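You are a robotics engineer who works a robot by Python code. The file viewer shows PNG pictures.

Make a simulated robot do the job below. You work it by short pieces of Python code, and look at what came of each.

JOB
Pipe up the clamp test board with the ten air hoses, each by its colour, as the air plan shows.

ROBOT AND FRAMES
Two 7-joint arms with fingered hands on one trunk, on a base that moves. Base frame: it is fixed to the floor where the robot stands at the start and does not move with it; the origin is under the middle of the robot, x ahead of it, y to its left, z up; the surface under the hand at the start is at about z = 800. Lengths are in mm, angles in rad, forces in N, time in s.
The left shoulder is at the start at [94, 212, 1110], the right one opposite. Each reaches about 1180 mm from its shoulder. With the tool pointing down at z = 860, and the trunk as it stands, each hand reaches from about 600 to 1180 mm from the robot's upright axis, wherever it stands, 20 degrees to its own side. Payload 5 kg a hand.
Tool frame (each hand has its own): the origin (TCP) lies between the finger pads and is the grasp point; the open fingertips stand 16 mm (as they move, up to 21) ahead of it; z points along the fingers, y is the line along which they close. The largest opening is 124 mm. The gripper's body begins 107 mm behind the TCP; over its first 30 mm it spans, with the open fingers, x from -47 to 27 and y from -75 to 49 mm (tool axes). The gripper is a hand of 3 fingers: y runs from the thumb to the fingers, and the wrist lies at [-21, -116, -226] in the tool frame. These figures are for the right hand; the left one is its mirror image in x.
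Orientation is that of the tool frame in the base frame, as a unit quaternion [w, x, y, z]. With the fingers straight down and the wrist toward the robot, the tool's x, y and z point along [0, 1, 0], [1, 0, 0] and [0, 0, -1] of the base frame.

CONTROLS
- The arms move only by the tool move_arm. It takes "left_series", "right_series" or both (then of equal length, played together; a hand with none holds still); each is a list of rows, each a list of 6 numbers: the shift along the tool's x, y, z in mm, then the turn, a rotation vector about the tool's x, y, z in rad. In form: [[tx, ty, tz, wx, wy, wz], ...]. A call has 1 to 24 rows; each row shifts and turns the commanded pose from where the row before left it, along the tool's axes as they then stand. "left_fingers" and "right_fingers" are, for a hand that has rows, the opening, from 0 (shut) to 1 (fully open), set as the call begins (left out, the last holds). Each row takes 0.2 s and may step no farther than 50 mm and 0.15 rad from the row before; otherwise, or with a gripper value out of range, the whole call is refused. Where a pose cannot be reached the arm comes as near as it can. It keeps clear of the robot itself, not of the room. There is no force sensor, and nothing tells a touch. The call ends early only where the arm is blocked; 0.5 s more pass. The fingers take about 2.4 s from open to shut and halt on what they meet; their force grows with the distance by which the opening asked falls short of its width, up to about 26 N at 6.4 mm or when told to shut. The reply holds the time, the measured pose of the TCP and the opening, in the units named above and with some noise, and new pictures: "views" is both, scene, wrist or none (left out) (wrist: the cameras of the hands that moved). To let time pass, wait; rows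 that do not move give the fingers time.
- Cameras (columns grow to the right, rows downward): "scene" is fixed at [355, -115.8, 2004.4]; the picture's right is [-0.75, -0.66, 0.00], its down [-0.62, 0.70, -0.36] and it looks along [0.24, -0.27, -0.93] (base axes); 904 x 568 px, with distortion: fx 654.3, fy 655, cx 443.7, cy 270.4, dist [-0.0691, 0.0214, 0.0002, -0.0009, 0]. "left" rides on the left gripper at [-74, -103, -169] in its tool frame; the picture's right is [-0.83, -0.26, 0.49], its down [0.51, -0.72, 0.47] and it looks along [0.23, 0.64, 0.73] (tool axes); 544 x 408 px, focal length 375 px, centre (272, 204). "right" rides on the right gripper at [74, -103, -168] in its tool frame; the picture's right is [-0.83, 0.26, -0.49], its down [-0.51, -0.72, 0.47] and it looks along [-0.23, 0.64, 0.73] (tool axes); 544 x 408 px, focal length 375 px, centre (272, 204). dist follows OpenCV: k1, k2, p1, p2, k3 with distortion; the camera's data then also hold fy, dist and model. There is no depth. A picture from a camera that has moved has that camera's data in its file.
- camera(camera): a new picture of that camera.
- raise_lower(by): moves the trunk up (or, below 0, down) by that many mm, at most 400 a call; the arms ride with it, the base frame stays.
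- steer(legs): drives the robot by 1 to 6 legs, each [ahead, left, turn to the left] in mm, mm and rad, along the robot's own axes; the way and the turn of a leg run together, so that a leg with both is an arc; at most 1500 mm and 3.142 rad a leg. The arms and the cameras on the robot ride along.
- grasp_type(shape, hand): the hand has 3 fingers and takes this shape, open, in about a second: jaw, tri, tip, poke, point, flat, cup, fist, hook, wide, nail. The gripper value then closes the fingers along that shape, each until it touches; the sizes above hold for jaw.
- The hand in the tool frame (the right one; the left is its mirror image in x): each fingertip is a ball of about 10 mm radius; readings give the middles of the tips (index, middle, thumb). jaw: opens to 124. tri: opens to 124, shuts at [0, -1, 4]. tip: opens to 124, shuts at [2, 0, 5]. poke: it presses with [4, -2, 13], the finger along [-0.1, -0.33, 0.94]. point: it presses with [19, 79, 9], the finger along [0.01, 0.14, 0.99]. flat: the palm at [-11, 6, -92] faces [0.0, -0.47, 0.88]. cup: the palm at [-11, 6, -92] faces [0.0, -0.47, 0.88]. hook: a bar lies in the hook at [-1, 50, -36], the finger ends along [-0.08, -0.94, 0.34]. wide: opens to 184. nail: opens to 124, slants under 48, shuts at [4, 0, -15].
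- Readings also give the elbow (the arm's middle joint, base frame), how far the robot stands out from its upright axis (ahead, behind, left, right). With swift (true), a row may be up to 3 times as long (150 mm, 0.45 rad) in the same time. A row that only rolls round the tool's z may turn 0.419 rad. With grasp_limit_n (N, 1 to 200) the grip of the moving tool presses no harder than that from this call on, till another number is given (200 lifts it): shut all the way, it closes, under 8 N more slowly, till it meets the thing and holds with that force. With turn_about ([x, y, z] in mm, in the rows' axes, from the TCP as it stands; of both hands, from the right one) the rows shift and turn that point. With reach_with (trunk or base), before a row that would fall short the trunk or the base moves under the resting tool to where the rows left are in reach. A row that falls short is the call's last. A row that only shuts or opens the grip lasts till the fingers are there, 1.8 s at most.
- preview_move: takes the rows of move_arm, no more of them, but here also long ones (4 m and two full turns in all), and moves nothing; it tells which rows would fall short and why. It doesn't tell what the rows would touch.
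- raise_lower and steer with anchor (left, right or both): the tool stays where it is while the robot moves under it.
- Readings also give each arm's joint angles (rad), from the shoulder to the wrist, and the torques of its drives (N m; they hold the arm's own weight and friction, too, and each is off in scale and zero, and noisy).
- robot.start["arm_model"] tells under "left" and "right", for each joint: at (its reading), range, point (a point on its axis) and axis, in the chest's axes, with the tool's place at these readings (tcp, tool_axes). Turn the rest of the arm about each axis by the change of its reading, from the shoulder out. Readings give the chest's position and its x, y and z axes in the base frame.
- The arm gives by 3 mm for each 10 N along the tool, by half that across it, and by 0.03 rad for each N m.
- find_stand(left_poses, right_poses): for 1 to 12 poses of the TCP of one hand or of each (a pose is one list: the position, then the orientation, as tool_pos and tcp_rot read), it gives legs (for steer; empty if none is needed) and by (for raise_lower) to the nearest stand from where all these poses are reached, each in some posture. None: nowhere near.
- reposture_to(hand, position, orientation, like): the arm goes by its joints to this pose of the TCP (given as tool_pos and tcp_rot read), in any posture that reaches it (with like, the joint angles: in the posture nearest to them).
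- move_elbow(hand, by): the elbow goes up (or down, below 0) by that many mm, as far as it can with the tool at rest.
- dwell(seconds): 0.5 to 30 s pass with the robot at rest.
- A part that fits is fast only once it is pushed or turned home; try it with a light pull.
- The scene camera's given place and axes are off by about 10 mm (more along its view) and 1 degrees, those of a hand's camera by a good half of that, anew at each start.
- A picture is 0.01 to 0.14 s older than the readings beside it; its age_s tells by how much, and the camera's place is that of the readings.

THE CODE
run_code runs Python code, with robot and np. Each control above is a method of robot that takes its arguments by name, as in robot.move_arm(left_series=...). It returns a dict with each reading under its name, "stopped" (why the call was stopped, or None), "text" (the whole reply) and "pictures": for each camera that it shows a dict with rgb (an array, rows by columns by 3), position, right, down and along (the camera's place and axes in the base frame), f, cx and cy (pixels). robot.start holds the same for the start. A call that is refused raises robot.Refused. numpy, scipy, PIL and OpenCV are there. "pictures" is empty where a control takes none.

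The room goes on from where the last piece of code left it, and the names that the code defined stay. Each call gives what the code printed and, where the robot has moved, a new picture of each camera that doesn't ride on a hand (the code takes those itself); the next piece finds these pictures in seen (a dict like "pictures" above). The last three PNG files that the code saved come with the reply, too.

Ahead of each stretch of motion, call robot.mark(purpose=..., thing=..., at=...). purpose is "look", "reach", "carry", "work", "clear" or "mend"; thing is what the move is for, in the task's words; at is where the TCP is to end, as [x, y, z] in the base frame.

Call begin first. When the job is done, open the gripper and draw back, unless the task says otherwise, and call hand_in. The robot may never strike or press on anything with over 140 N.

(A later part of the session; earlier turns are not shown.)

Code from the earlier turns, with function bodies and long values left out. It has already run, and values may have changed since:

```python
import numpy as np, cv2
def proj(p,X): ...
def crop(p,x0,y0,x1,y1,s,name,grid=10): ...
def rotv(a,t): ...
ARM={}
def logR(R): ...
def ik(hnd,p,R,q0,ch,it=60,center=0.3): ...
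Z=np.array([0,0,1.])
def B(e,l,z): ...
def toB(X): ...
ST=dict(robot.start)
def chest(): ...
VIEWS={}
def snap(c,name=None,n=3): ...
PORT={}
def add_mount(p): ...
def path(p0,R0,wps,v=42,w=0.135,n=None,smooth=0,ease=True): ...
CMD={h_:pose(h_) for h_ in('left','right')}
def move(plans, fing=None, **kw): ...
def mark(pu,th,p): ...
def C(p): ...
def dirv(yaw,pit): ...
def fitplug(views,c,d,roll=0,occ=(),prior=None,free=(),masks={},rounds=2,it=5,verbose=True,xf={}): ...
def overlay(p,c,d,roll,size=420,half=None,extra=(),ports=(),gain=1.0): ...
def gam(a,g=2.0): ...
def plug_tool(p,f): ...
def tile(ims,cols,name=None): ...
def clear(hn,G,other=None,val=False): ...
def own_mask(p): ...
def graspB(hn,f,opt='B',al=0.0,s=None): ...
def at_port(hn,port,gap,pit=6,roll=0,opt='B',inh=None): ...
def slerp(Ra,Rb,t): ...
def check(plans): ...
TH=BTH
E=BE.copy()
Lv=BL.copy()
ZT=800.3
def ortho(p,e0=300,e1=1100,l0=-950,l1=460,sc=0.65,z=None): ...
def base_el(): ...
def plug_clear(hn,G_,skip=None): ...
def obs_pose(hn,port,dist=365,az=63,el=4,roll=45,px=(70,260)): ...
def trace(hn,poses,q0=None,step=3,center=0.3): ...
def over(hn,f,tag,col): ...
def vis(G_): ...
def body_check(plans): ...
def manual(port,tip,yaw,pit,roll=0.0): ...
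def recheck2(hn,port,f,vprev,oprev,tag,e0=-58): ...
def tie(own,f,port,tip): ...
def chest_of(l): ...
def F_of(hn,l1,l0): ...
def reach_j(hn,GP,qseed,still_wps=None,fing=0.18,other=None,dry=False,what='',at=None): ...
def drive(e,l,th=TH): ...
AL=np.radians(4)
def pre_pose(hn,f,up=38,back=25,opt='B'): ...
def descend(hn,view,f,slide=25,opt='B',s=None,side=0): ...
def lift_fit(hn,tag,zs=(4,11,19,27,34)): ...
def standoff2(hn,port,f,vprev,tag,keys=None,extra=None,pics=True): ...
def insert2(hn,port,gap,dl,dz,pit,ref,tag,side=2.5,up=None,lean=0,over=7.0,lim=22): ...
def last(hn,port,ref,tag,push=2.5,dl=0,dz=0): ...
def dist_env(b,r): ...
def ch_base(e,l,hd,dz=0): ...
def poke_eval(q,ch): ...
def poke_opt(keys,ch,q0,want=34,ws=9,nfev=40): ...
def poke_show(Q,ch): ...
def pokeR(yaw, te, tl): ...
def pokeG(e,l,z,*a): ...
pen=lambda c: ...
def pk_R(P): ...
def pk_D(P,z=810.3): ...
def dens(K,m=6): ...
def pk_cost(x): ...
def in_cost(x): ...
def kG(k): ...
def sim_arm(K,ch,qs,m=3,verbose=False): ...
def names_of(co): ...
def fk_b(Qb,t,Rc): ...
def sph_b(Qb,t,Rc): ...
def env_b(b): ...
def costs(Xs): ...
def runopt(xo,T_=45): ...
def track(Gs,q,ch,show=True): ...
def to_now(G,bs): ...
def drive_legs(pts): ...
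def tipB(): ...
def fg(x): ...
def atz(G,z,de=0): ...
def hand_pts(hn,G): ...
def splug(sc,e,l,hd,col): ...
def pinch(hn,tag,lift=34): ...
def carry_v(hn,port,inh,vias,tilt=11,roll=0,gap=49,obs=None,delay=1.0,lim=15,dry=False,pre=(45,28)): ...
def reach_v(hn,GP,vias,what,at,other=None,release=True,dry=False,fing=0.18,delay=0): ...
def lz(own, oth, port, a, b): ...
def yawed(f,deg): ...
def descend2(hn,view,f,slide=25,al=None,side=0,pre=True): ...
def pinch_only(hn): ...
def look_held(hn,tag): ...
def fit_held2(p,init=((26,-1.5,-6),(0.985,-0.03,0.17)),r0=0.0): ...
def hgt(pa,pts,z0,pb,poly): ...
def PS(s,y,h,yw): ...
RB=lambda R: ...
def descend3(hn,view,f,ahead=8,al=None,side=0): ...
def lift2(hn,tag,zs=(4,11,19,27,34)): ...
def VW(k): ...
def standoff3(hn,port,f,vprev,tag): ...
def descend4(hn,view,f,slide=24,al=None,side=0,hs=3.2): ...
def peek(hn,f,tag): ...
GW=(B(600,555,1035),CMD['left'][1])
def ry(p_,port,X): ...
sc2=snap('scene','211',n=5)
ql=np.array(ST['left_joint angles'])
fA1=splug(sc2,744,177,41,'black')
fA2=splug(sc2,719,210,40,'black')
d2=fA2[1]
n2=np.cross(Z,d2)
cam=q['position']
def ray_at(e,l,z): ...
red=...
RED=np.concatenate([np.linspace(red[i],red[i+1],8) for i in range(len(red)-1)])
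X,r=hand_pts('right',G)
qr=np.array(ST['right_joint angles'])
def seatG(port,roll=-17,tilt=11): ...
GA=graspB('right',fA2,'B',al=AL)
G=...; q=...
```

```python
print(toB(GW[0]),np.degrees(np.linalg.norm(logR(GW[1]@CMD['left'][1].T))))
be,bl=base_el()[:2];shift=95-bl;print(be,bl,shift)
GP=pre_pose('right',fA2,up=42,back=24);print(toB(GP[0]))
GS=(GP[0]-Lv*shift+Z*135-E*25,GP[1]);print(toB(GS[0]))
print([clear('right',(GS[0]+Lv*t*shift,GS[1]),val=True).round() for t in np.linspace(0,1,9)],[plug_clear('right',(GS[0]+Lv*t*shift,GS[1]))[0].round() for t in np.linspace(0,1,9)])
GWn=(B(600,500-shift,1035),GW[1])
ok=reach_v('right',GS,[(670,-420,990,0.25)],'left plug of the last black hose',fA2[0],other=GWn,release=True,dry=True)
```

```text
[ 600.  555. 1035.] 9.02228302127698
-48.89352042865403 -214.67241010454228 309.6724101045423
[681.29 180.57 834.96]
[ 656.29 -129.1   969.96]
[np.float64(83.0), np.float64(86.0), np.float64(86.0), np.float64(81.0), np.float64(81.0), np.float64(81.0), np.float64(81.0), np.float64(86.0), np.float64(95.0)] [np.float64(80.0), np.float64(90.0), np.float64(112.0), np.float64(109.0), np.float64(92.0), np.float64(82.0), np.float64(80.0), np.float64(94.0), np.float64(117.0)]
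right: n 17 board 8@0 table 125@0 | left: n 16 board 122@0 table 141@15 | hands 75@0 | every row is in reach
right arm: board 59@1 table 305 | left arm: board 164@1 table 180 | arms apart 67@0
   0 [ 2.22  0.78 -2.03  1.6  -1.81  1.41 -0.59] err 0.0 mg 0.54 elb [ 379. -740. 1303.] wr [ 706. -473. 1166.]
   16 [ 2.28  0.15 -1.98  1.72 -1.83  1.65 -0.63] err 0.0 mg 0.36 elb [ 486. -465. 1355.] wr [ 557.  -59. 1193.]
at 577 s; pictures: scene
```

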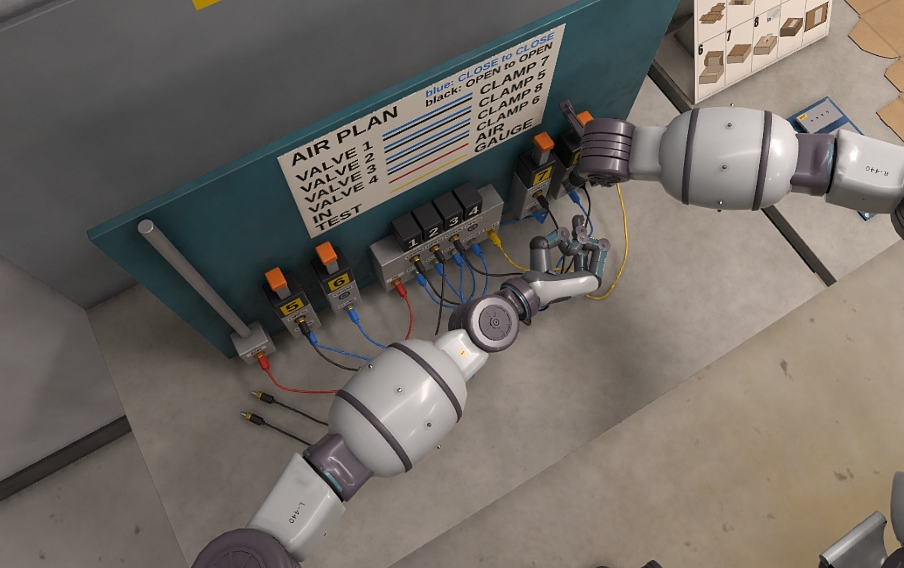

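```python
ok=reach_v('right',GS,[(670,-420,990,0.25)],'left plug of the last black hose',fA2[0],other=GWn,release=True,dry=False)
r=drive_legs([(-51,95,0)])
pl=path(*CMD['right'],[GP],v=36,w=0.12);ok=check({'right':pl});body_check({'right':pl})
```

```text
right: n 17 board 8@0 table 125@0 | left: n 16 board 122@0 table 141@15 | hands 75@0 | every row is in reach
right arm: board 59@1 table 305 | left arm: board 164@1 table 180 | arms apart 67@0
   0 [ 2.22  0.78 -2.03  1.6  -1.81  1.41 -0.59] err 0.0 mg 0.54 elb [ 379. -740. 1303.] wr [ 706. -473. 1166.]
   16 [ 2.28  0.15 -1.98  1.72 -1.83  1.65 -0.63] err 0.0 mg 0.36 elb [ 486. -465. 1355.] wr [ 557.  -59. 1193.]
right t 580.5 B [ 653.8 -127.7  970.6] open 22.9 tips [5.5, 21.1, -14.5] [2.4, -21.7, -16.1] q [2.271, 0.152, -1.972, 1.724, -1.826, 1.651, -0.628] elb [ 481. -465. 1354.]
   err [-2.5  1.4  0.6] [ 2.  2. -3.]
left t 580.5 B [ 599.3  188.8 1034.5] open 0.0 tips [-5.1, 0.7, 4.0] [-8.2, -3.9, -49.7] q [1.182, 1.422, -1.058, 1.611, -0.035, 1.255, -0.604] elb [  97.  467. 1190.]
   err [-0.7 -1.5 -0.5] [-0. -0. -2.]
[[-2.015, 309.669, 0.001]]
left t 583.8 B [ 599.   485.7 1036.1] open 0.0 tips [-5.1, 0.7, 4.0] [-8.2, -3.9, -49.7] q [1.182, 1.424, -1.058, 1.613, -0.035, 1.255, -0.604] elb [  99.  766. 1189.]
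right t 583.8 B [651.7 168.8 971.3] open 22.9 tips [5.5, 21.1, -14.5] [2.4, -21.7, -16.1] q [2.269, 0.152, -1.972, 1.724, -1.827, 1.649, -0.627] elb [ 484. -166. 1352.]
base [-54.9  81.6] -0.03 None
right: n 5 board 56@4 table 40@4 | hands 160@4 | every row is in reach
right arm: board 163@4 table 197 | arms apart 160@4
at 584 s; pictures: scene
```

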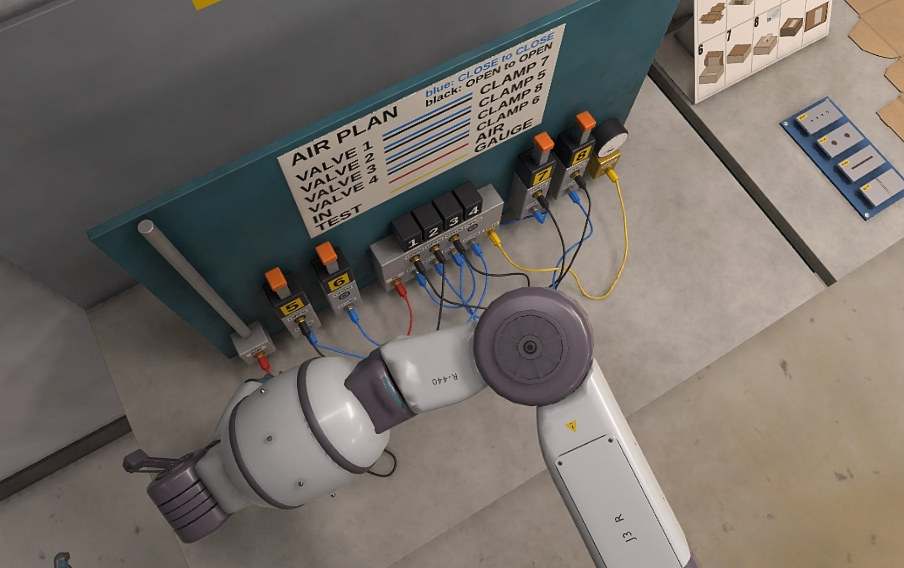

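```python
GA=graspB('right',fA2,'B',al=AL)
pl2=pl+path(*GP,[(GA[0]+Lv*4+E*3,GA[1])],n=3)
if check({'right':pl2}):
    move({'right':pl});v,fa=over('right',fA2,'212','black')
```

```text
right: n 8 board 37@7 table -2@7 | hands 143@7 | every row is in reach
right t 585.8 B [681.5 179.3 836.8] open 22.9 tips [5.5, 21.1, -14.5] [2.4, -21.7, -16.1] q [2.091, 0.075, -2.073, 1.553, -1.967, 1.538, -0.621] elb [ 495. -131. 1268.]
   err [ 0.2 -1.3  1.8] [ 1. -1.  3.]
fit c [720.7 209.9 806.4] yaw/pitch/roll [ 36.6   0.3 -11.4]  sd [0.1 0.1 0.2 0.3 0.4 1.8] rms 0.88
at 586 s; pictures: scene, i293.png
```

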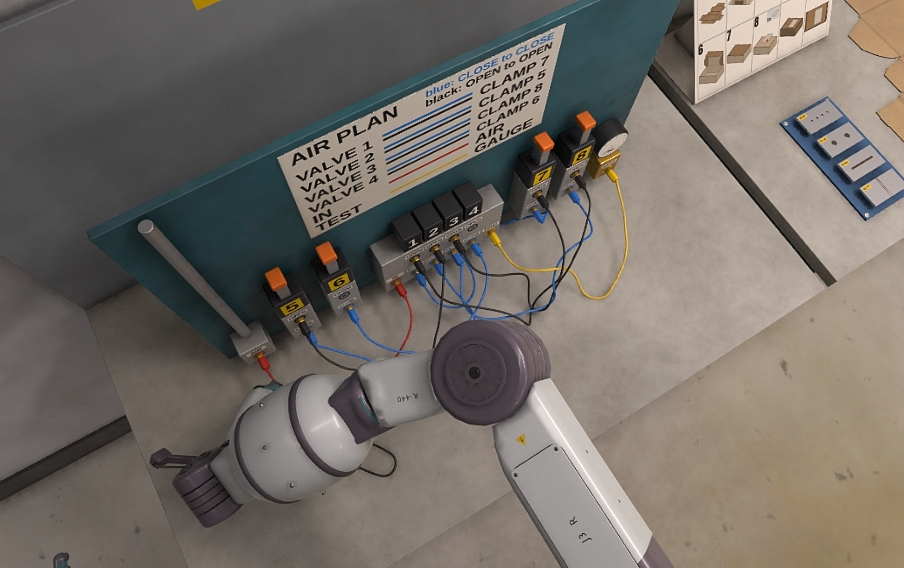

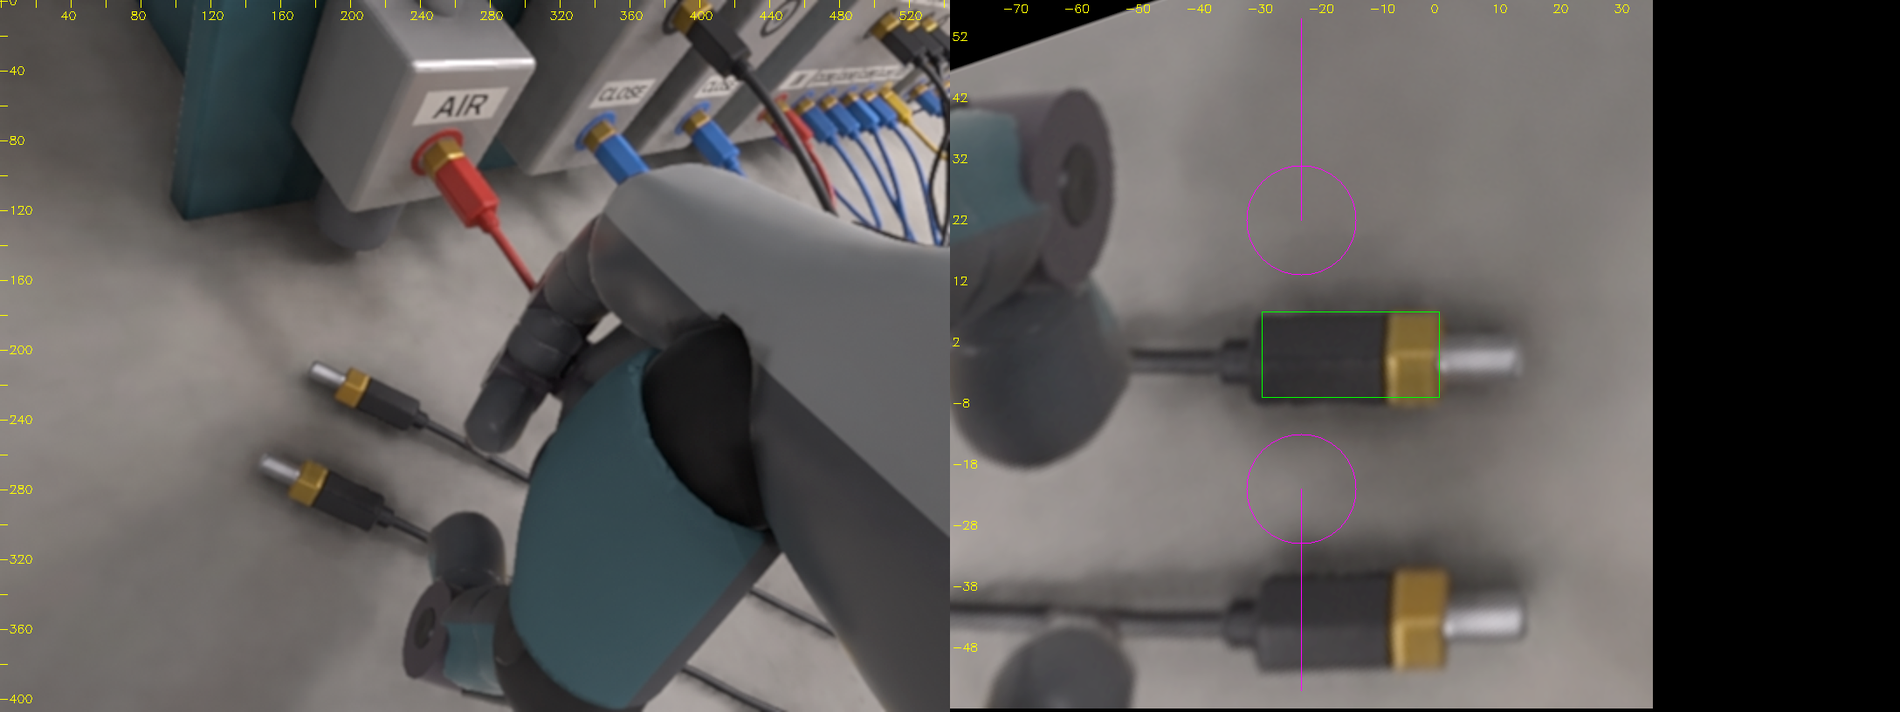

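```python
mark('reach','left plug of the last black hose',fa[0])
descend4('right',v,fa,slide=24,side=-1.0)
v,fb=peek('right',fa,'213')
```

```text
right t 587.5 B [701.2 194.6 795.2] open 22.8 tips [5.1, 21.2, -13.5] [2.4, -21.7, -16.1] q [1.991, 0.035, -2.056, 1.421, -2.028, 1.531, -0.665] elb [ 496. -111. 1220.]
   err [-0.1 -0.6  2. ] [-5.  0. -4.]
  down z 795.4 dz -0.24
fit c [719.8 211.2 806.3] yaw/pitch/roll [ 36.8   0.5 -13.9]  sd [0.  0.1 0.2 0.4 0.4 1.4] rms 0.98
[[26.16 -1.96 -9.62]
 [ 1.   -0.01  0.06]]
at 588 s; pictures: scene, i294.png
```

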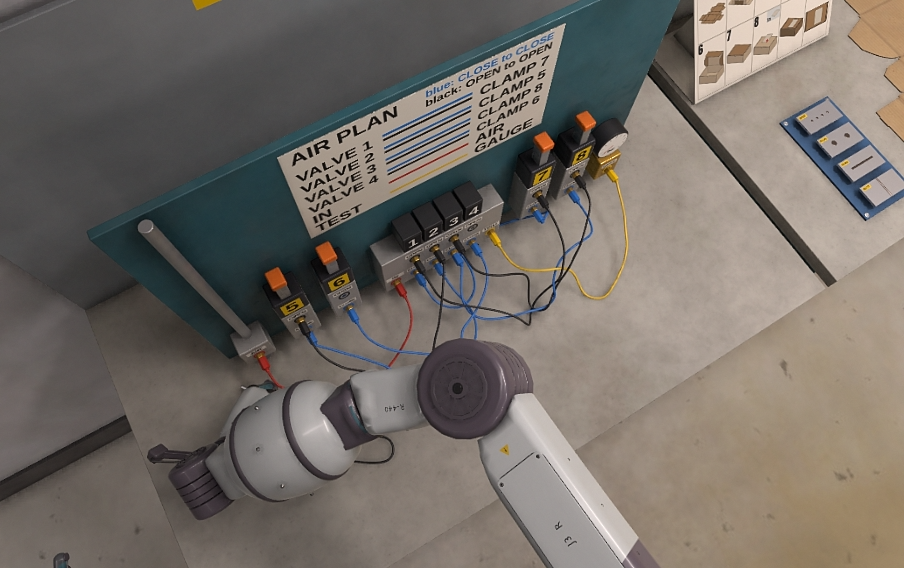

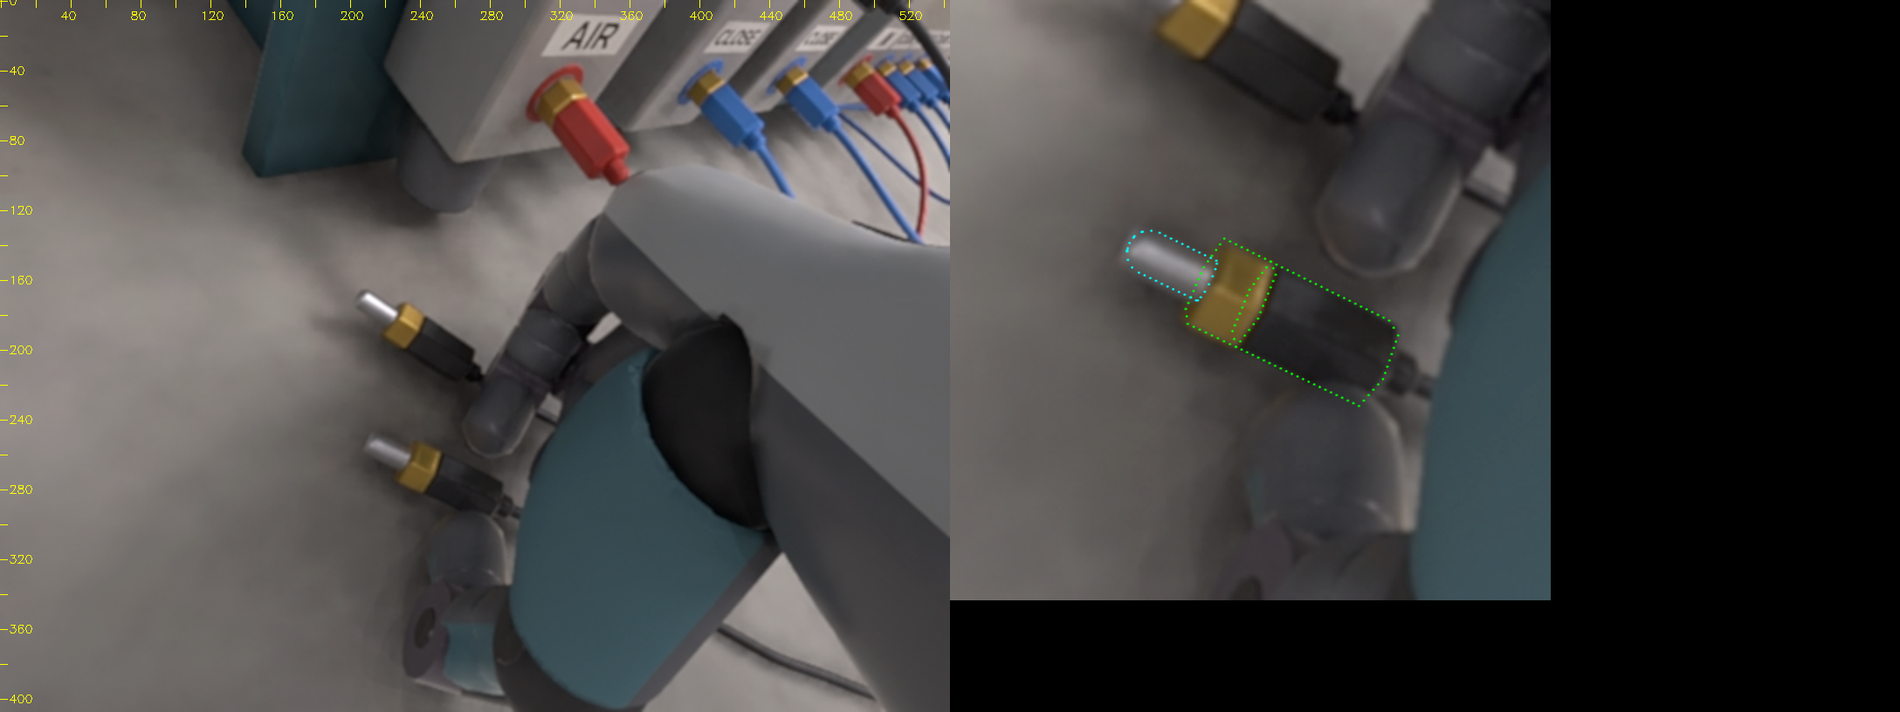

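```python
def lift3(hn,tag,dv,zs=(4,11,19,27,34),ks=(0,.1,.35,.7,1)):
    p,R=CMD[hn];move({hn:[(p+Z*z+dv*k,R) for z,k in zip(zs,ks)]})
    v=snap(hn,hn[0].upper()+tag,n=5);add_mount(v);fh=fit_held2(v)
    tile([gam(crop(v,0,0,544,408,2,None,20),1.3),overlay(v,*fh,size=660,half=40,gain=1.3)],2);return v,fh
if pinch_only('right'):
    mark('carry','last black hose to CLAMP 6 OPEN',PORT['6O']-E*40)
    v,fh=lift3('right','214',-E*18+Lv*0);inh=plug_tool(v,fh);print(np.round(inh,2))
```

```text
right t 590.0 B [701.3 195.1 794.9] open 9.1 tips [6.3, 13.5, -14.5] [3.5, -16.7, -17.0] q [1.991, 0.033, -2.056, 1.421, -2.028, 1.529, -0.663] elb [ 496. -111. 1220.]
   err [ 0.  -0.2  1.7] [-6. -2. -2.]
  tips apart 30.2
right t 591.5 B [683.9 195.6 826.7] open 5.4 tips [5.7, 10.9, -14.4] [2.6, -14.9, -16.9] q [2.037, 0.058, -2.032, 1.506, -2.004, 1.574, -0.637] elb [ 495. -123. 1245.]
   err [ 0.6  0.4 -0.5] [-4. -1. -2.]
fit c [702.5 212.9 837.7] yaw/pitch/roll [38.7 -2.1  5.5]  sd [0.1 0.3 0.5 0.4 0.6 1. ] rms 0.83
  tool: c [26.4 -3.1 -8.1] d [ 0.99 -0.04  0.1 ] | index [-13.1   4.1 -21.7] thumb [ 12.8   6.3 -24. ]
[[26.36 -3.09 -8.11]
 [ 0.99 -0.04  0.1 ]]
at 591 s; pictures: scene, i295.png
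```

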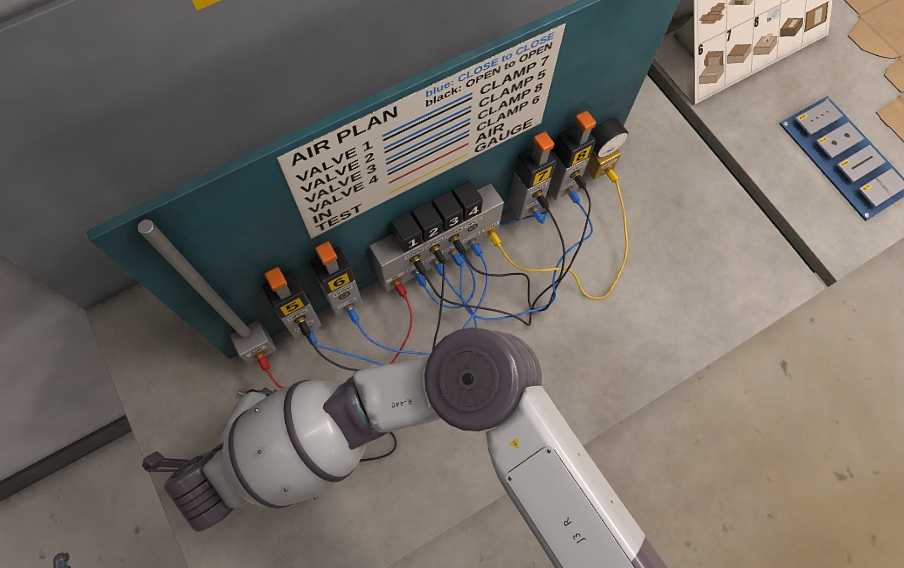

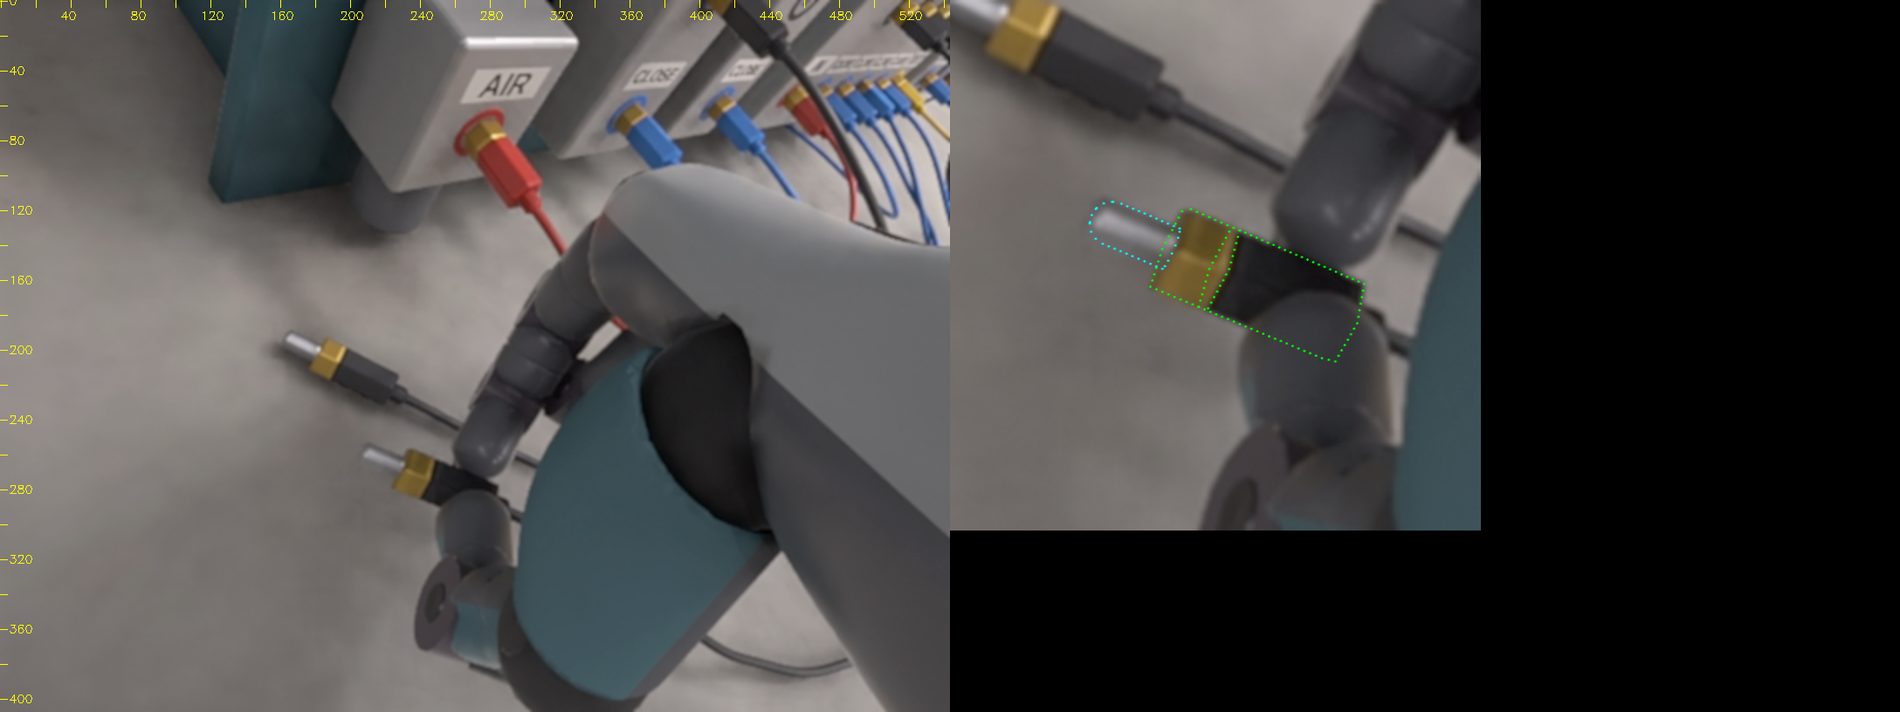

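```python
vv=VIEWS['R214']
tw=fitplug([vv],B(760,188,806.4),fA1[1],0.0,prior=lambda c,d,ro:[(c[2]-ZT-6.1)/0.2,d[2]/0.01],masks={'right':own_mask(vv)},rounds=3)
qr=np.array(ST['right_joint angles']);print(qr.round(2),toB(chest()[0]))
GI=at_port('right','6O',49,pit=2.5,roll=-18,inh=inh);print(toB(GI[0]))
R1=slerp(CMD['right'][1],GI[1],0.6)
for P in [(420,20,1280),(400,-40,1262),(400,-90,1245),(370,-60,1235)]:
    out=[]
    for ro,pi in [(0,0),(25,0),(45,0),(25,20),(45,20),(0,25)]:
        R=rotv(E,np.radians(ro))@rotv(-Lv,np.radians(pi))@R1
        q,err,mg,pts=ik('right',B(*P),R,qr,chest(),center=0.1);out.append((round(float(err)),round(float(mg),2),toB(pts[5]).round().astype(int).tolist()))
    print(P,out)
```

```text
fit c [762.8 193.1 806.6] yaw/pitch/roll [38.5  0.  -1. ]  sd [0.1 0.2 0.2 0.6 0.5 1.1] rms 0.96
[ 2.04  0.06 -2.03  1.51 -2.    1.57 -0.64] [  -3.36   86.   1263.6 ]
[715.07 -40.39 922.89]
(420, 20, 1280) [(0, 0.08, [352, 79, 1518]), (0, 0.21, [352, -27, 1521]), (0, 0.14, [352, -107, 1490]), (0, 0.03, [275, -11, 1487]), (33, 0.0, [290, -83, 1474]), (0, 0.07, [258, 79, 1467])]
(400, -40, 1262) [(0, 0.05, [332, 19, 1500]), (0, 0.12, [332, -87, 1503]), (0, 0.08, [332, -167, 1472]), (49, 0.0, [278, -76, 1487]), (90, 0.0, [293, -159, 1472]), (40, 0.0, [257, 22, 1466])]
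(400, -90, 1245) [(0, 0.03, [332, -31, 1483]), (0, 0.09, [332, -137, 1486]), (0, 0.08, [332, -217, 1455]), (76, 0.0, [290, -136, 1478]), (99, 0.0, [293, -219, 1454]), (87, 0.0, [282, -32, 1467])]
(370, -60, 1235) [(0, 0.06, [302, -1, 1473]), (0, 0.02, [302, -107, 1476]), (8, 0.0, [306, -189, 1447]), (124, 0.0, [282, -110, 1487]), (167, 0.0, [289, -207, 1463]), (114, 0.0, [263, 6, 1470])]
at 591 s; pictures: none, as the robot has not moved
```

```python
for P in [(455,30,1265),(440,0,1260),(430,-30,1250)]:
    out=[]
    for ro,pi in [(15,0),(25,0),(25,-12),(15,-12),(25,-22),(35,-15)]:
        R=rotv(E,np.radians(ro))@rotv(-Lv,np.radians(pi))@R1
        q,err,mg,pts=ik('right',B(*P),R,qr,chest(),center=0.1);out.append((round(float(err)),round(float(mg),2),int(np.argmin(np.minimum(q-ARM['right']['rng'][:,0],ARM['right']['rng'][:,1]-q))),toB(pts[3]).round().astype(int).tolist()))
    print(P,out)
vl=snap('left','L214',n=3)
print(proj(C(vl),np.array([B(735,171,806),B(620,110,806),B(500,35,806)])).round())
tile([gam(crop(vl,0,0,544,408,2,None,20),1.2)],1)
```

```text
(455, 30, 1265) [(0, 0.21, 5, [340, -412, 1460]), (0, 0.26, 3, [331, -448, 1417]), (0, 0.27, 5, [338, -441, 1416]), (0, 0.19, 5, [346, -406, 1458]), (0, 0.24, 5, [346, -432, 1418]), (0, 0.36, 5, [327, -470, 1375])]
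(440, 0, 1260) [(0, 0.2, 5, [321, -441, 1446]), (0, 0.21, 3, [308, -475, 1403]), (0, 0.26, 5, [316, -468, 1404]), (0, 0.17, 5, [328, -434, 1446]), (0, 0.22, 5, [325, -458, 1406]), (0, 0.33, 3, [301, -494, 1364])]
(430, -30, 1250) [(0, 0.18, 5, [302, -469, 1428]), (0, 0.17, 3, [284, -500, 1385]), (0, 0.24, 5, [293, -493, 1388]), (0, 0.16, 5, [310, -461, 1429]), (0, 0.2, 5, [304, -483, 1392]), (0, 0.29, 3, [275, -517, 1350])]
[[492. 150.]
 [414.  95.]
 [348.  51.]]
at 591 s; pictures: i296.png
```

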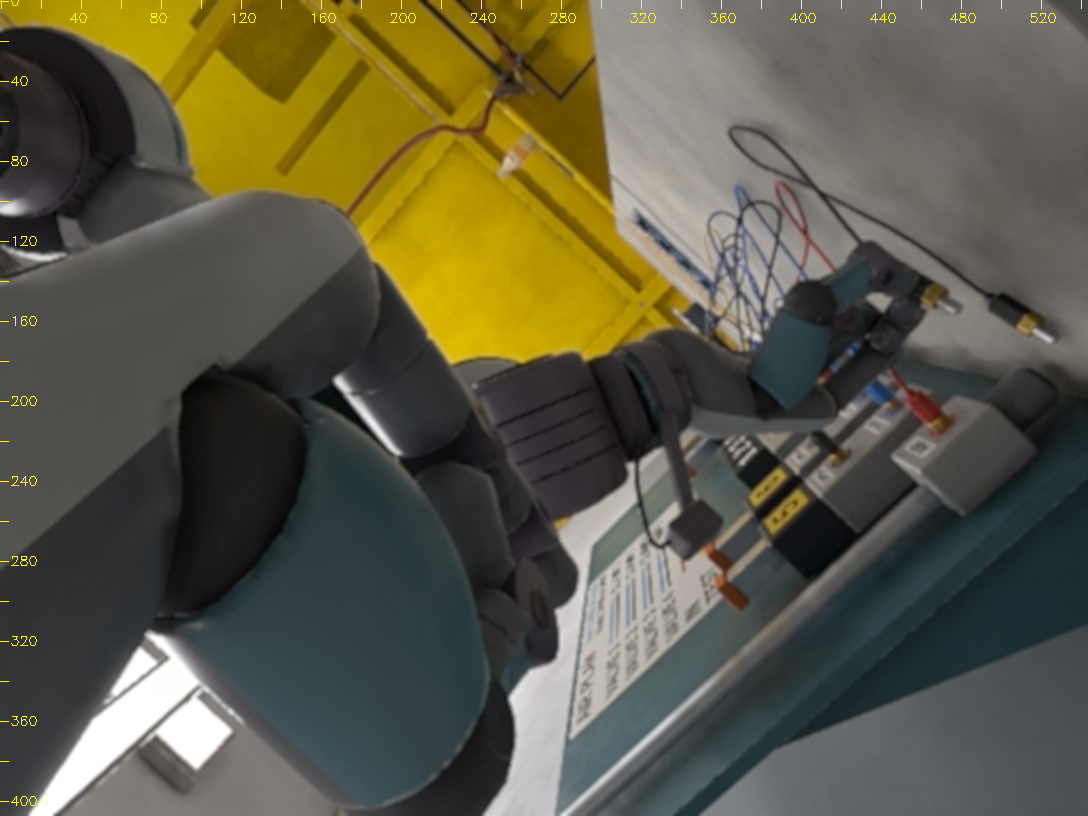

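```python
Rt=rotv(E,np.radians(30))@rotv(-Lv,np.radians(-12))@R1;R0=CMD['right'][1]
W=[(B(640,170,885),slerp(R0,Rt,0.1)),(B(520,85,1070),slerp(R0,Rt,0.55)),(B(440,10,1250),Rt)]
pl=path(*CMD['right'],W,v=38,w=0.12,smooth=1)
ok=check({'right':pl});body_check({'right':pl});trace('right',pl,step=5,center=0.0)
print([round(float(plug_clear('right',g)[0])) for g in pl[:5]])
if ok:
    mark('carry','last black hose, drawing its other plug out from under the red hose',W[-1][0]);move({'right':pl},{'right':0},grasp_limit_n=15)
    vl=snap('left','L215',n=3);sc=snap('scene','215',n=5)
    tile([gam(crop(vl,200,0,544,300,3,None,20),1.2),gam(ortho(sc,380,820,-150,300,sc=2.0),1.4)],2)
```

```text
right: n 15 board 70@0 table 52@0 | hands 155@0 | every row is in reach
right arm: board 169@0 table 211 | arms apart 155@0
   0 [ 2.06  0.1  -2.01  1.58 -1.98  1.59 -0.61] err 0.0 mg 0.42 elb [ 494. -141. 1258.] wr [ 573.  254. 1073.]
   5 [ 2.21  0.4  -1.82  1.98 -1.75  1.64 -0.47] err 0.0 mg 0.37 elb [ 462. -282. 1329.] wr [ 508.  148. 1234.]
   10 [ 2.34  0.71 -1.58  2.19 -1.38  1.65 -0.42] err 0.0 mg 0.32 elb [ 381. -411. 1373.] wr [ 454.   25. 1392.]
   14 [ 2.43  0.9  -1.43  2.21 -1.09  1.67 -0.41] err 0.0 mg 0.30 elb [ 312. -478. 1388.] wr [ 423.  -62. 1493.]
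[41, 64, 95, 112, 131]
right t 594.9 B [ 440.     9.6 1251.8] open 4.5 tips [5.7, 10.9, -14.4] [2.6, -14.9, -16.9] q [2.41, 0.897, -1.412, 2.213, -1.091, 1.679, -0.405] elb [ 314. -479. 1384.]
   err [ 0.  -0.4  1.8] [-0.  0. -4.]
at 596 s; pictures: scene, i297.png
```

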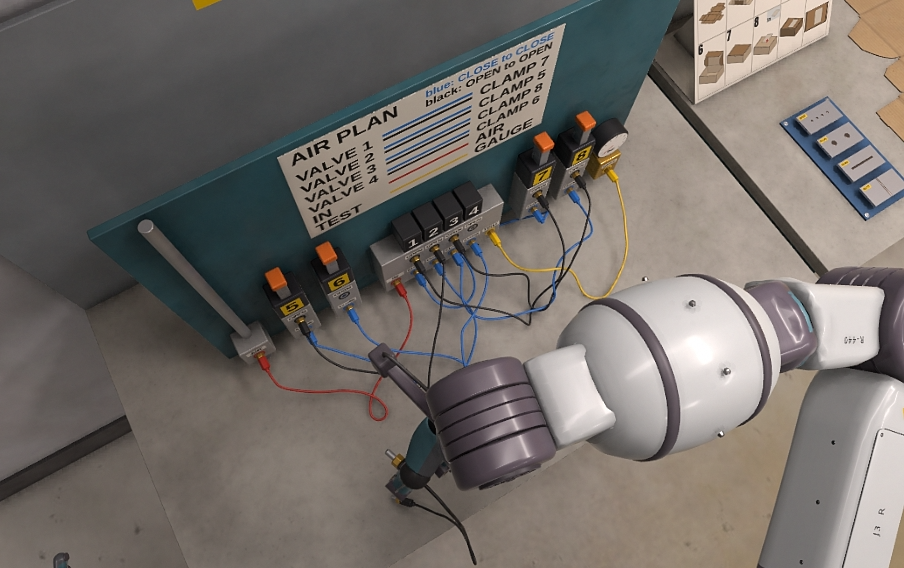

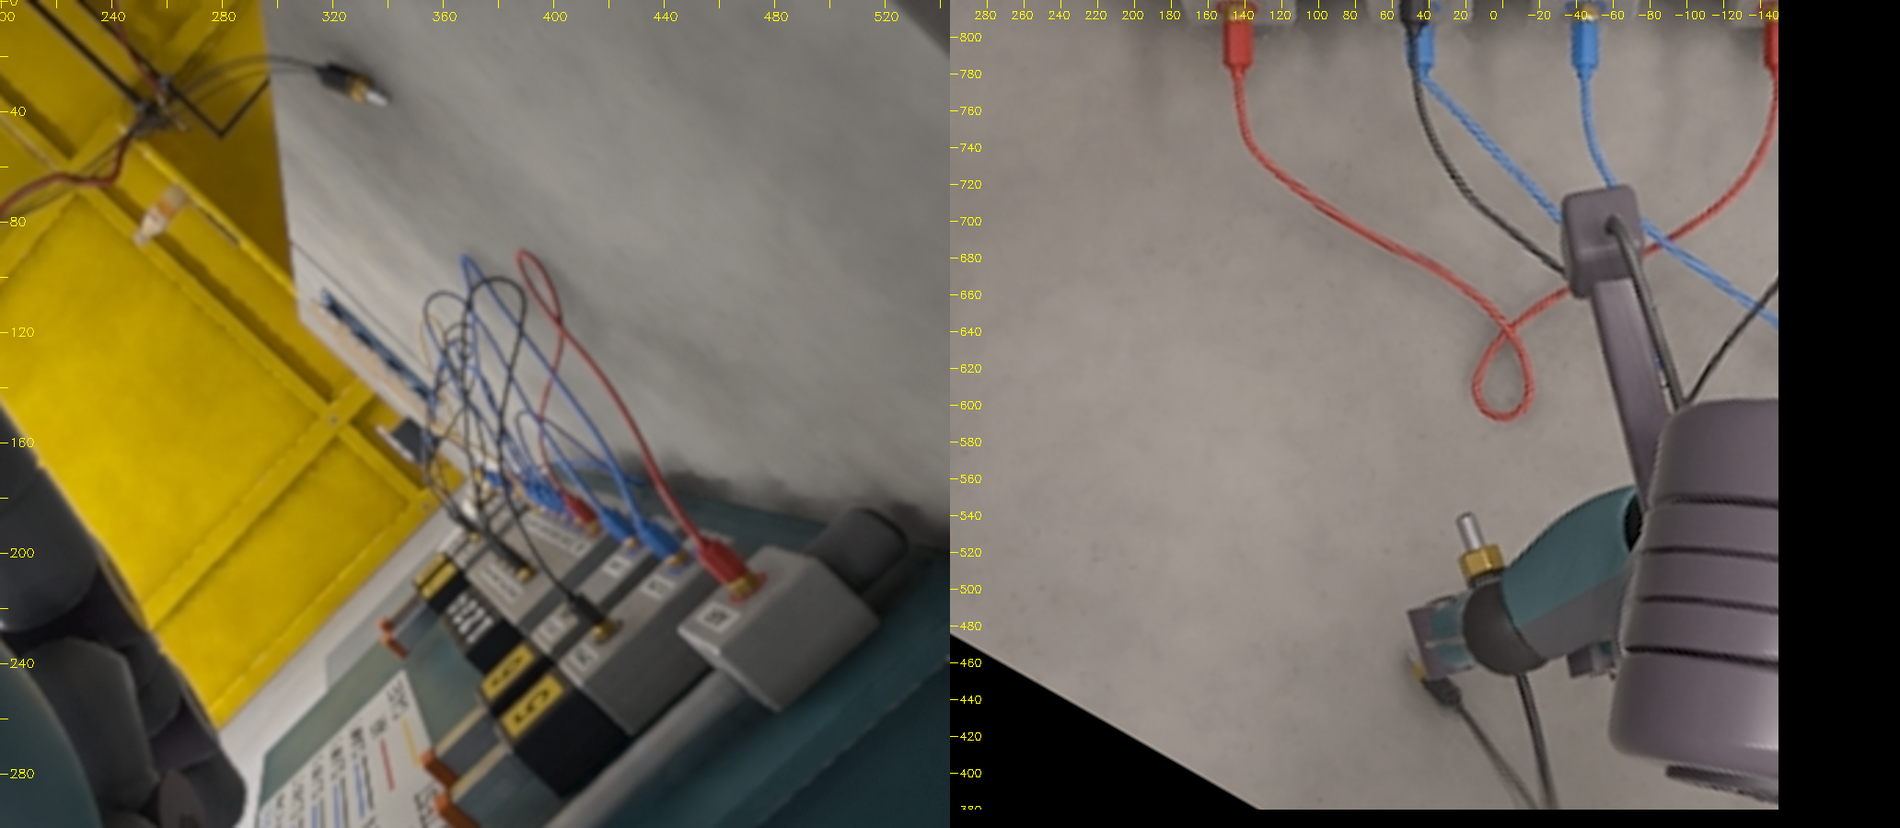

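```python
vl=snap('left','L216',n=3);sc=snap('scene','216',n=5);vr=snap('right','R216',n=5)
tile([gam(crop(vl,0,0,544,408,2,None,20),1.2),gam(crop(sc,340,420,520,568,5,None,10),1.5)],2)
tile([gam(crop(vr,0,0,544,408,2,None,20),1.2),gam(ortho(sc,300,700,-150,250,sc=2.0),1.4)],2)
```

```text
at 597 s; pictures: i298.png, i299.png
```

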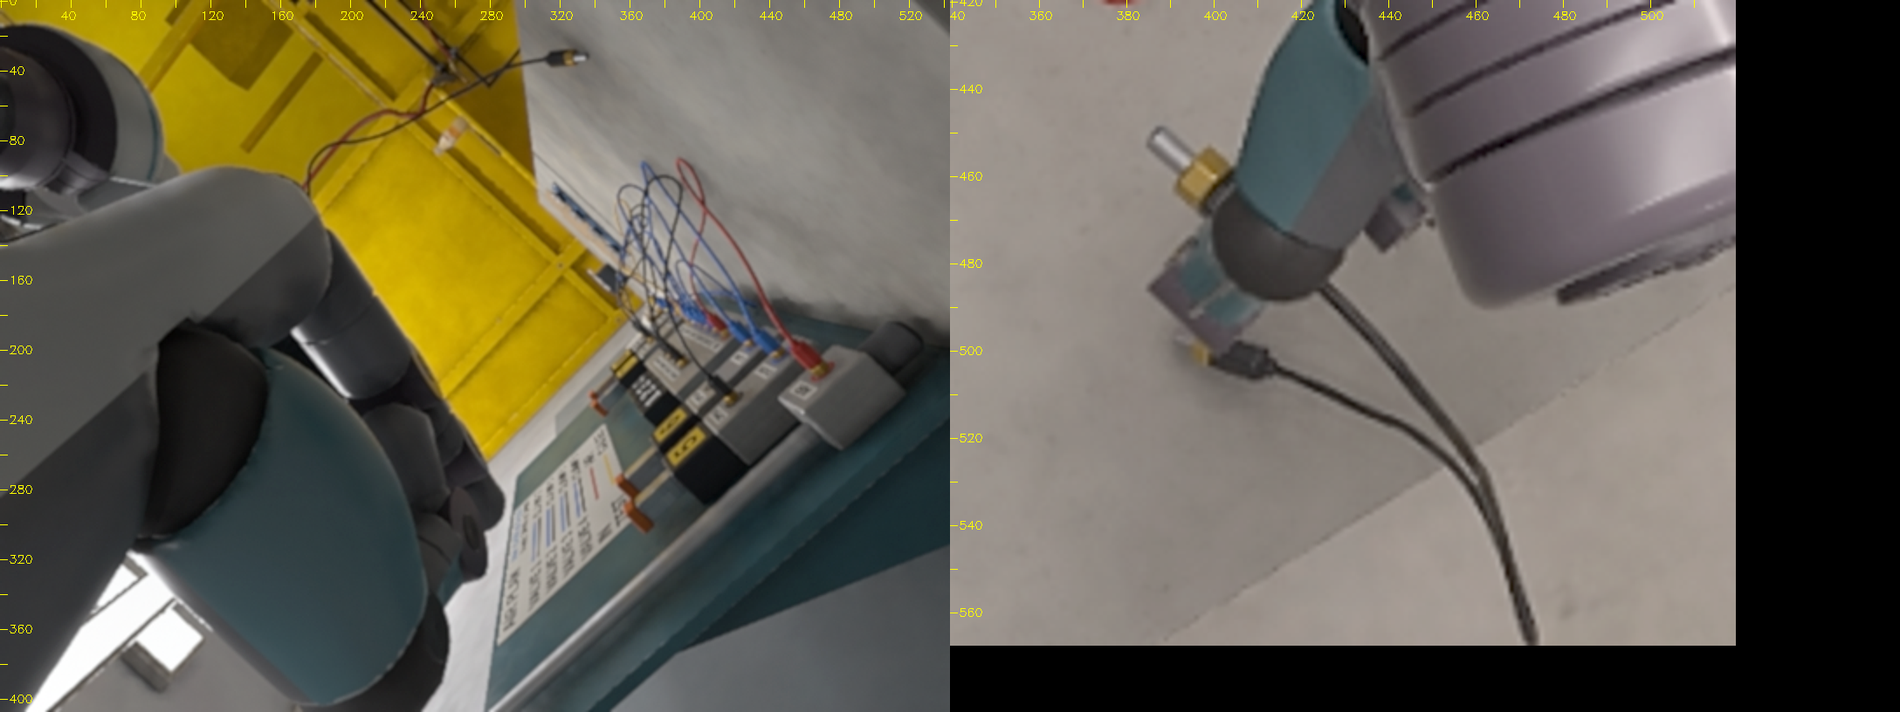

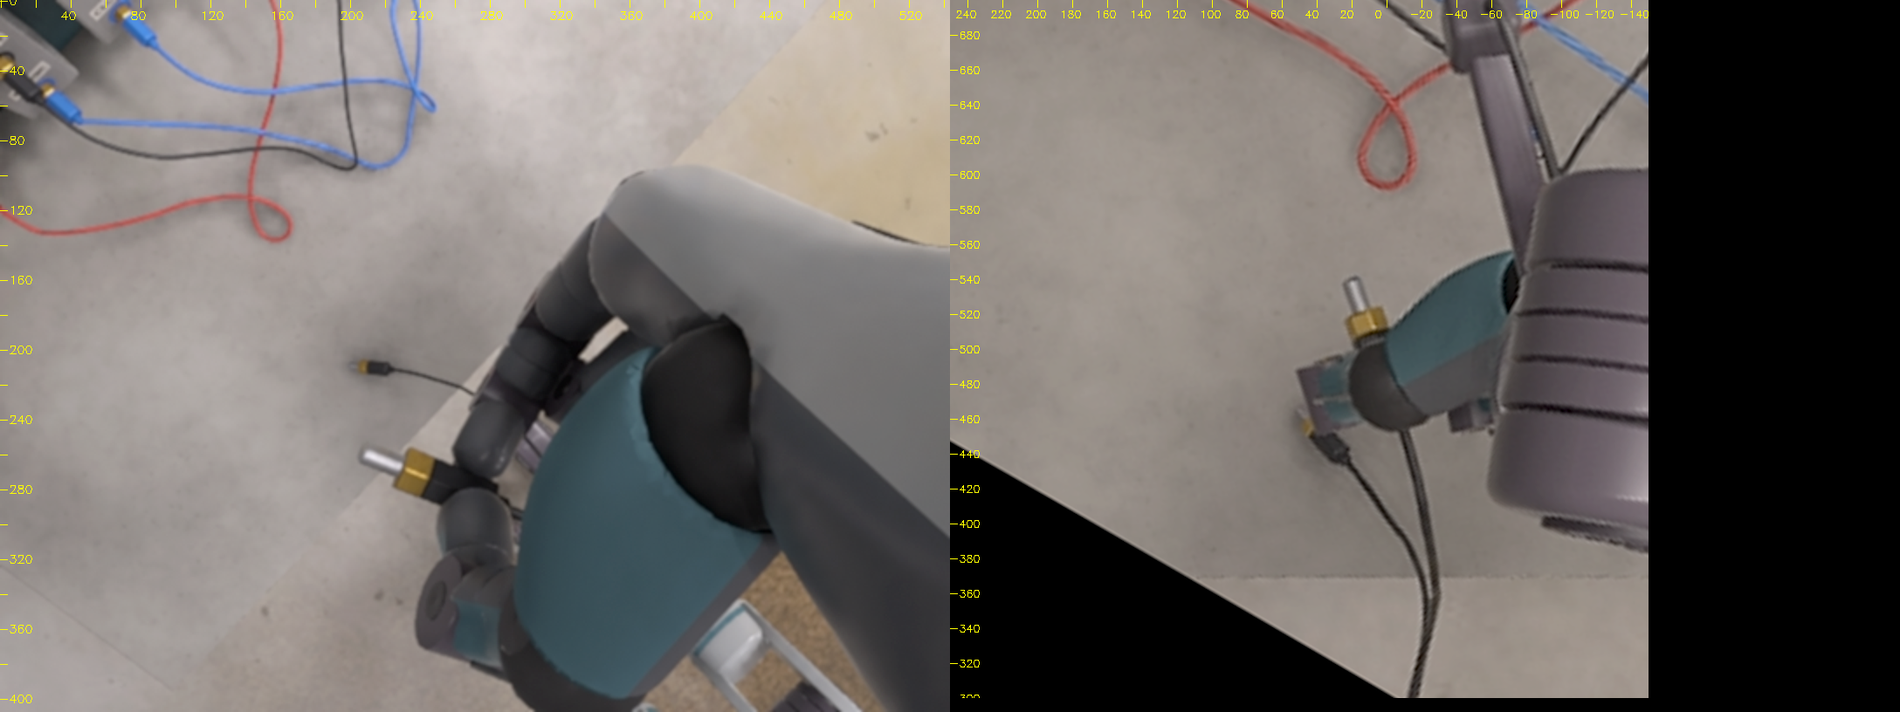

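```python
print(ARM['right']['rng'].round(2).tolist())
qp=np.array([2.04,0.3,-2.03,1.7,-2.0,1.57,-0.64])
for (e,l) in [(455,40),(520,40),(560,90)]:
    for hd in (0,40,70,100,130):
        fx=(B(e,l,806.4),dirv(TH+np.radians(hd),0),0.0);G=graspB('right',fx,'B',al=AL)
        best=None
        for q0 in (qp,[1.5,0.3,-1.5,1.8,-2.3,1.2,-1.0],[2.3,0.5,-2.3,2.0,-1.8,1.4,-1.2]):
            q,err,mg,pts=ik('right',G[0],G[1],q0,chest(),center=0.1)
            if best is None or (mg-err)>(best[2]-best[1]): best=(q,err,mg,pts)
        q,err,mg,pts=best;print(e,l,hd,round(float(err),1),round(float(mg),2),q.round(2),'elb',toB(pts[3]).round(),'wr',toB(pts[5]).round())
def tri(ps,us):
    A=np.zeros((3,3));b=np.zeros(3)
    for p,u in zip(ps,us):
        q=C(p);d=q['along']+q['right']*(u[0]-q['cx'])/q['f']+q['down']*(u[1]-q['cy'])/q['f'];d/=np.linalg.norm(d);M=np.eye(3)-np.outer(d,d);A+=M;b+=M@q['position']
    return np.linalg.solve(A,b)
print('collar',toB(tri([vl,vr],[(329,33.5),(208,209.5)])),'neck',toB(tri([vl,vr],[(313,33),(225,211)])))
```

```text
[[-1.15, 2.97], [-0.4, 2.57], [-2.57, 2.57], [0.03, 2.51], [-2.86, 2.86], [-2.01, 2.01], [-3.0, 3.0]]
455 40 0 0.0 0.33 [ 2.05  0.24 -2.18  2.08 -1.72  1.67  0.33] elb [ 486. -211. 1248.] wr [ 393.  155. 1016.]
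455 40 40 0.0 0.24 [ 2.01  0.38 -2.21  2.28 -2.24  1.72 -0.2 ] elb [ 469. -275. 1231.] wr [ 333.   88. 1016.]
455 40 70 0.0 0.16 [ 1.82  0.65 -2.05  2.36 -2.69  1.63 -0.88] elb [ 402. -391. 1161.] wr [ 325.   21. 1016.]
455 40 100 0.0 0.06 [ 1.6   0.88 -1.78  2.35 -2.8   1.26 -1.58] elb [ 313. -472. 1113.] wr [ 352.  -42. 1016.]
455 40 130 0.0 0.26 [ 1.53  0.96 -1.64  2.25 -2.52  0.87 -2.28] elb [ 281. -496. 1111.] wr [ 407.  -82. 1016.]
520 40 0 0.0 0.33 [ 2.05  0.26 -2.15  1.95 -1.73  1.68  0.18] elb [ 484. -221. 1249.] wr [ 458.  155. 1016.]
520 40 40 0.0 0.36 [ 2.03  0.41 -2.18  2.15 -2.24  1.65 -0.34] elb [ 464. -289. 1239.] wr [ 398.   88. 1016.]
520 40 70 0.0 0.24 [ 1.88  0.65 -2.04  2.23 -2.62  1.5  -0.95] elb [ 408. -389. 1185.] wr [ 390.   21. 1016.]
520 40 100 0.0 0.15 [ 1.65  0.85 -1.76  2.21 -2.71  1.16 -1.65] elb [ 330. -462. 1126.] wr [ 417.  -42. 1016.]
520 40 130 0.0 0.41 [ 1.65  0.9  -1.71  2.11 -2.4   0.78 -2.34] elb [ 314. -479. 1135.] wr [ 472.  -82. 1016.]
560 90 0 0.0 0.33 [ 2.04  0.16 -2.12  1.79 -1.69  1.68  0.1 ] elb [ 491. -174. 1246.] wr [ 498.  205. 1016.]
560 90 40 0.0 0.39 [ 2.03  0.3  -2.15  2.01 -2.17  1.61 -0.39] elb [ 479. -241. 1243.] wr [ 438.  138. 1016.]
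560 90 70 0.0 0.33 [ 1.93  0.51 -2.05  2.11 -2.53  1.46 -0.93] elb [ 443. -333. 1199.] wr [ 430.   71. 1016.]
560 90 100 0.0 0.21 [ 1.73  0.71 -1.81  2.1  -2.65  1.15 -1.6 ] elb [ 381. -411. 1138.] wr [ 457.    8. 1016.]
560 90 130 0.0 0.49 [ 1.71  0.77 -1.74  1.99 -2.37  0.78 -2.3 ] elb [ 364. -431. 1138.] wr [ 512.  -32. 1016.]
collar [457.87  41.89 808.33] neck [435.43  23.45 820.53]
at 597 s; pictures: none, as the robot has not moved
```

```python
vias=[(540,0,1225,0.2),(630,-25,1110,0.6)]
GO=obs_pose('left','6O',el=12)
r=carry_v('right','6O',inh,vias,tilt=11,roll=-18,obs=GO,delay=5,dry=True)
```

```text
plug pitch 5.1 | seated board 10.5(#19,box0) table 123(#0) (np.float64(41.0), '5O', 11) cam e 803.6
right: n 13 board 49@12 table 121@12 | left: n 18 board 115@17 table 141@0 | hands 51@17 | every row is in reach
right arm: board 93@15 table 304 | left arm: board 218@17 table 180 | arms apart 49@17
[244.2, 210.5, 178.6, 149.4, 123.5, 98.4, 75.2, 57.2]
   0 [ 2.39  0.88 -1.44  2.16 -1.14  1.69 -0.44] err 0.0 mg 0.32 elb [ 321. -471. 1382.] wr [ 449.  -60. 1487.]
   12 [ 2.08  0.59 -1.84  1.71 -1.83  1.57 -0.33] err 0.0 mg 0.44 elb [ 429. -364. 1270.] wr [ 654.    3. 1164.]
at 597 s; pictures: scene
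```

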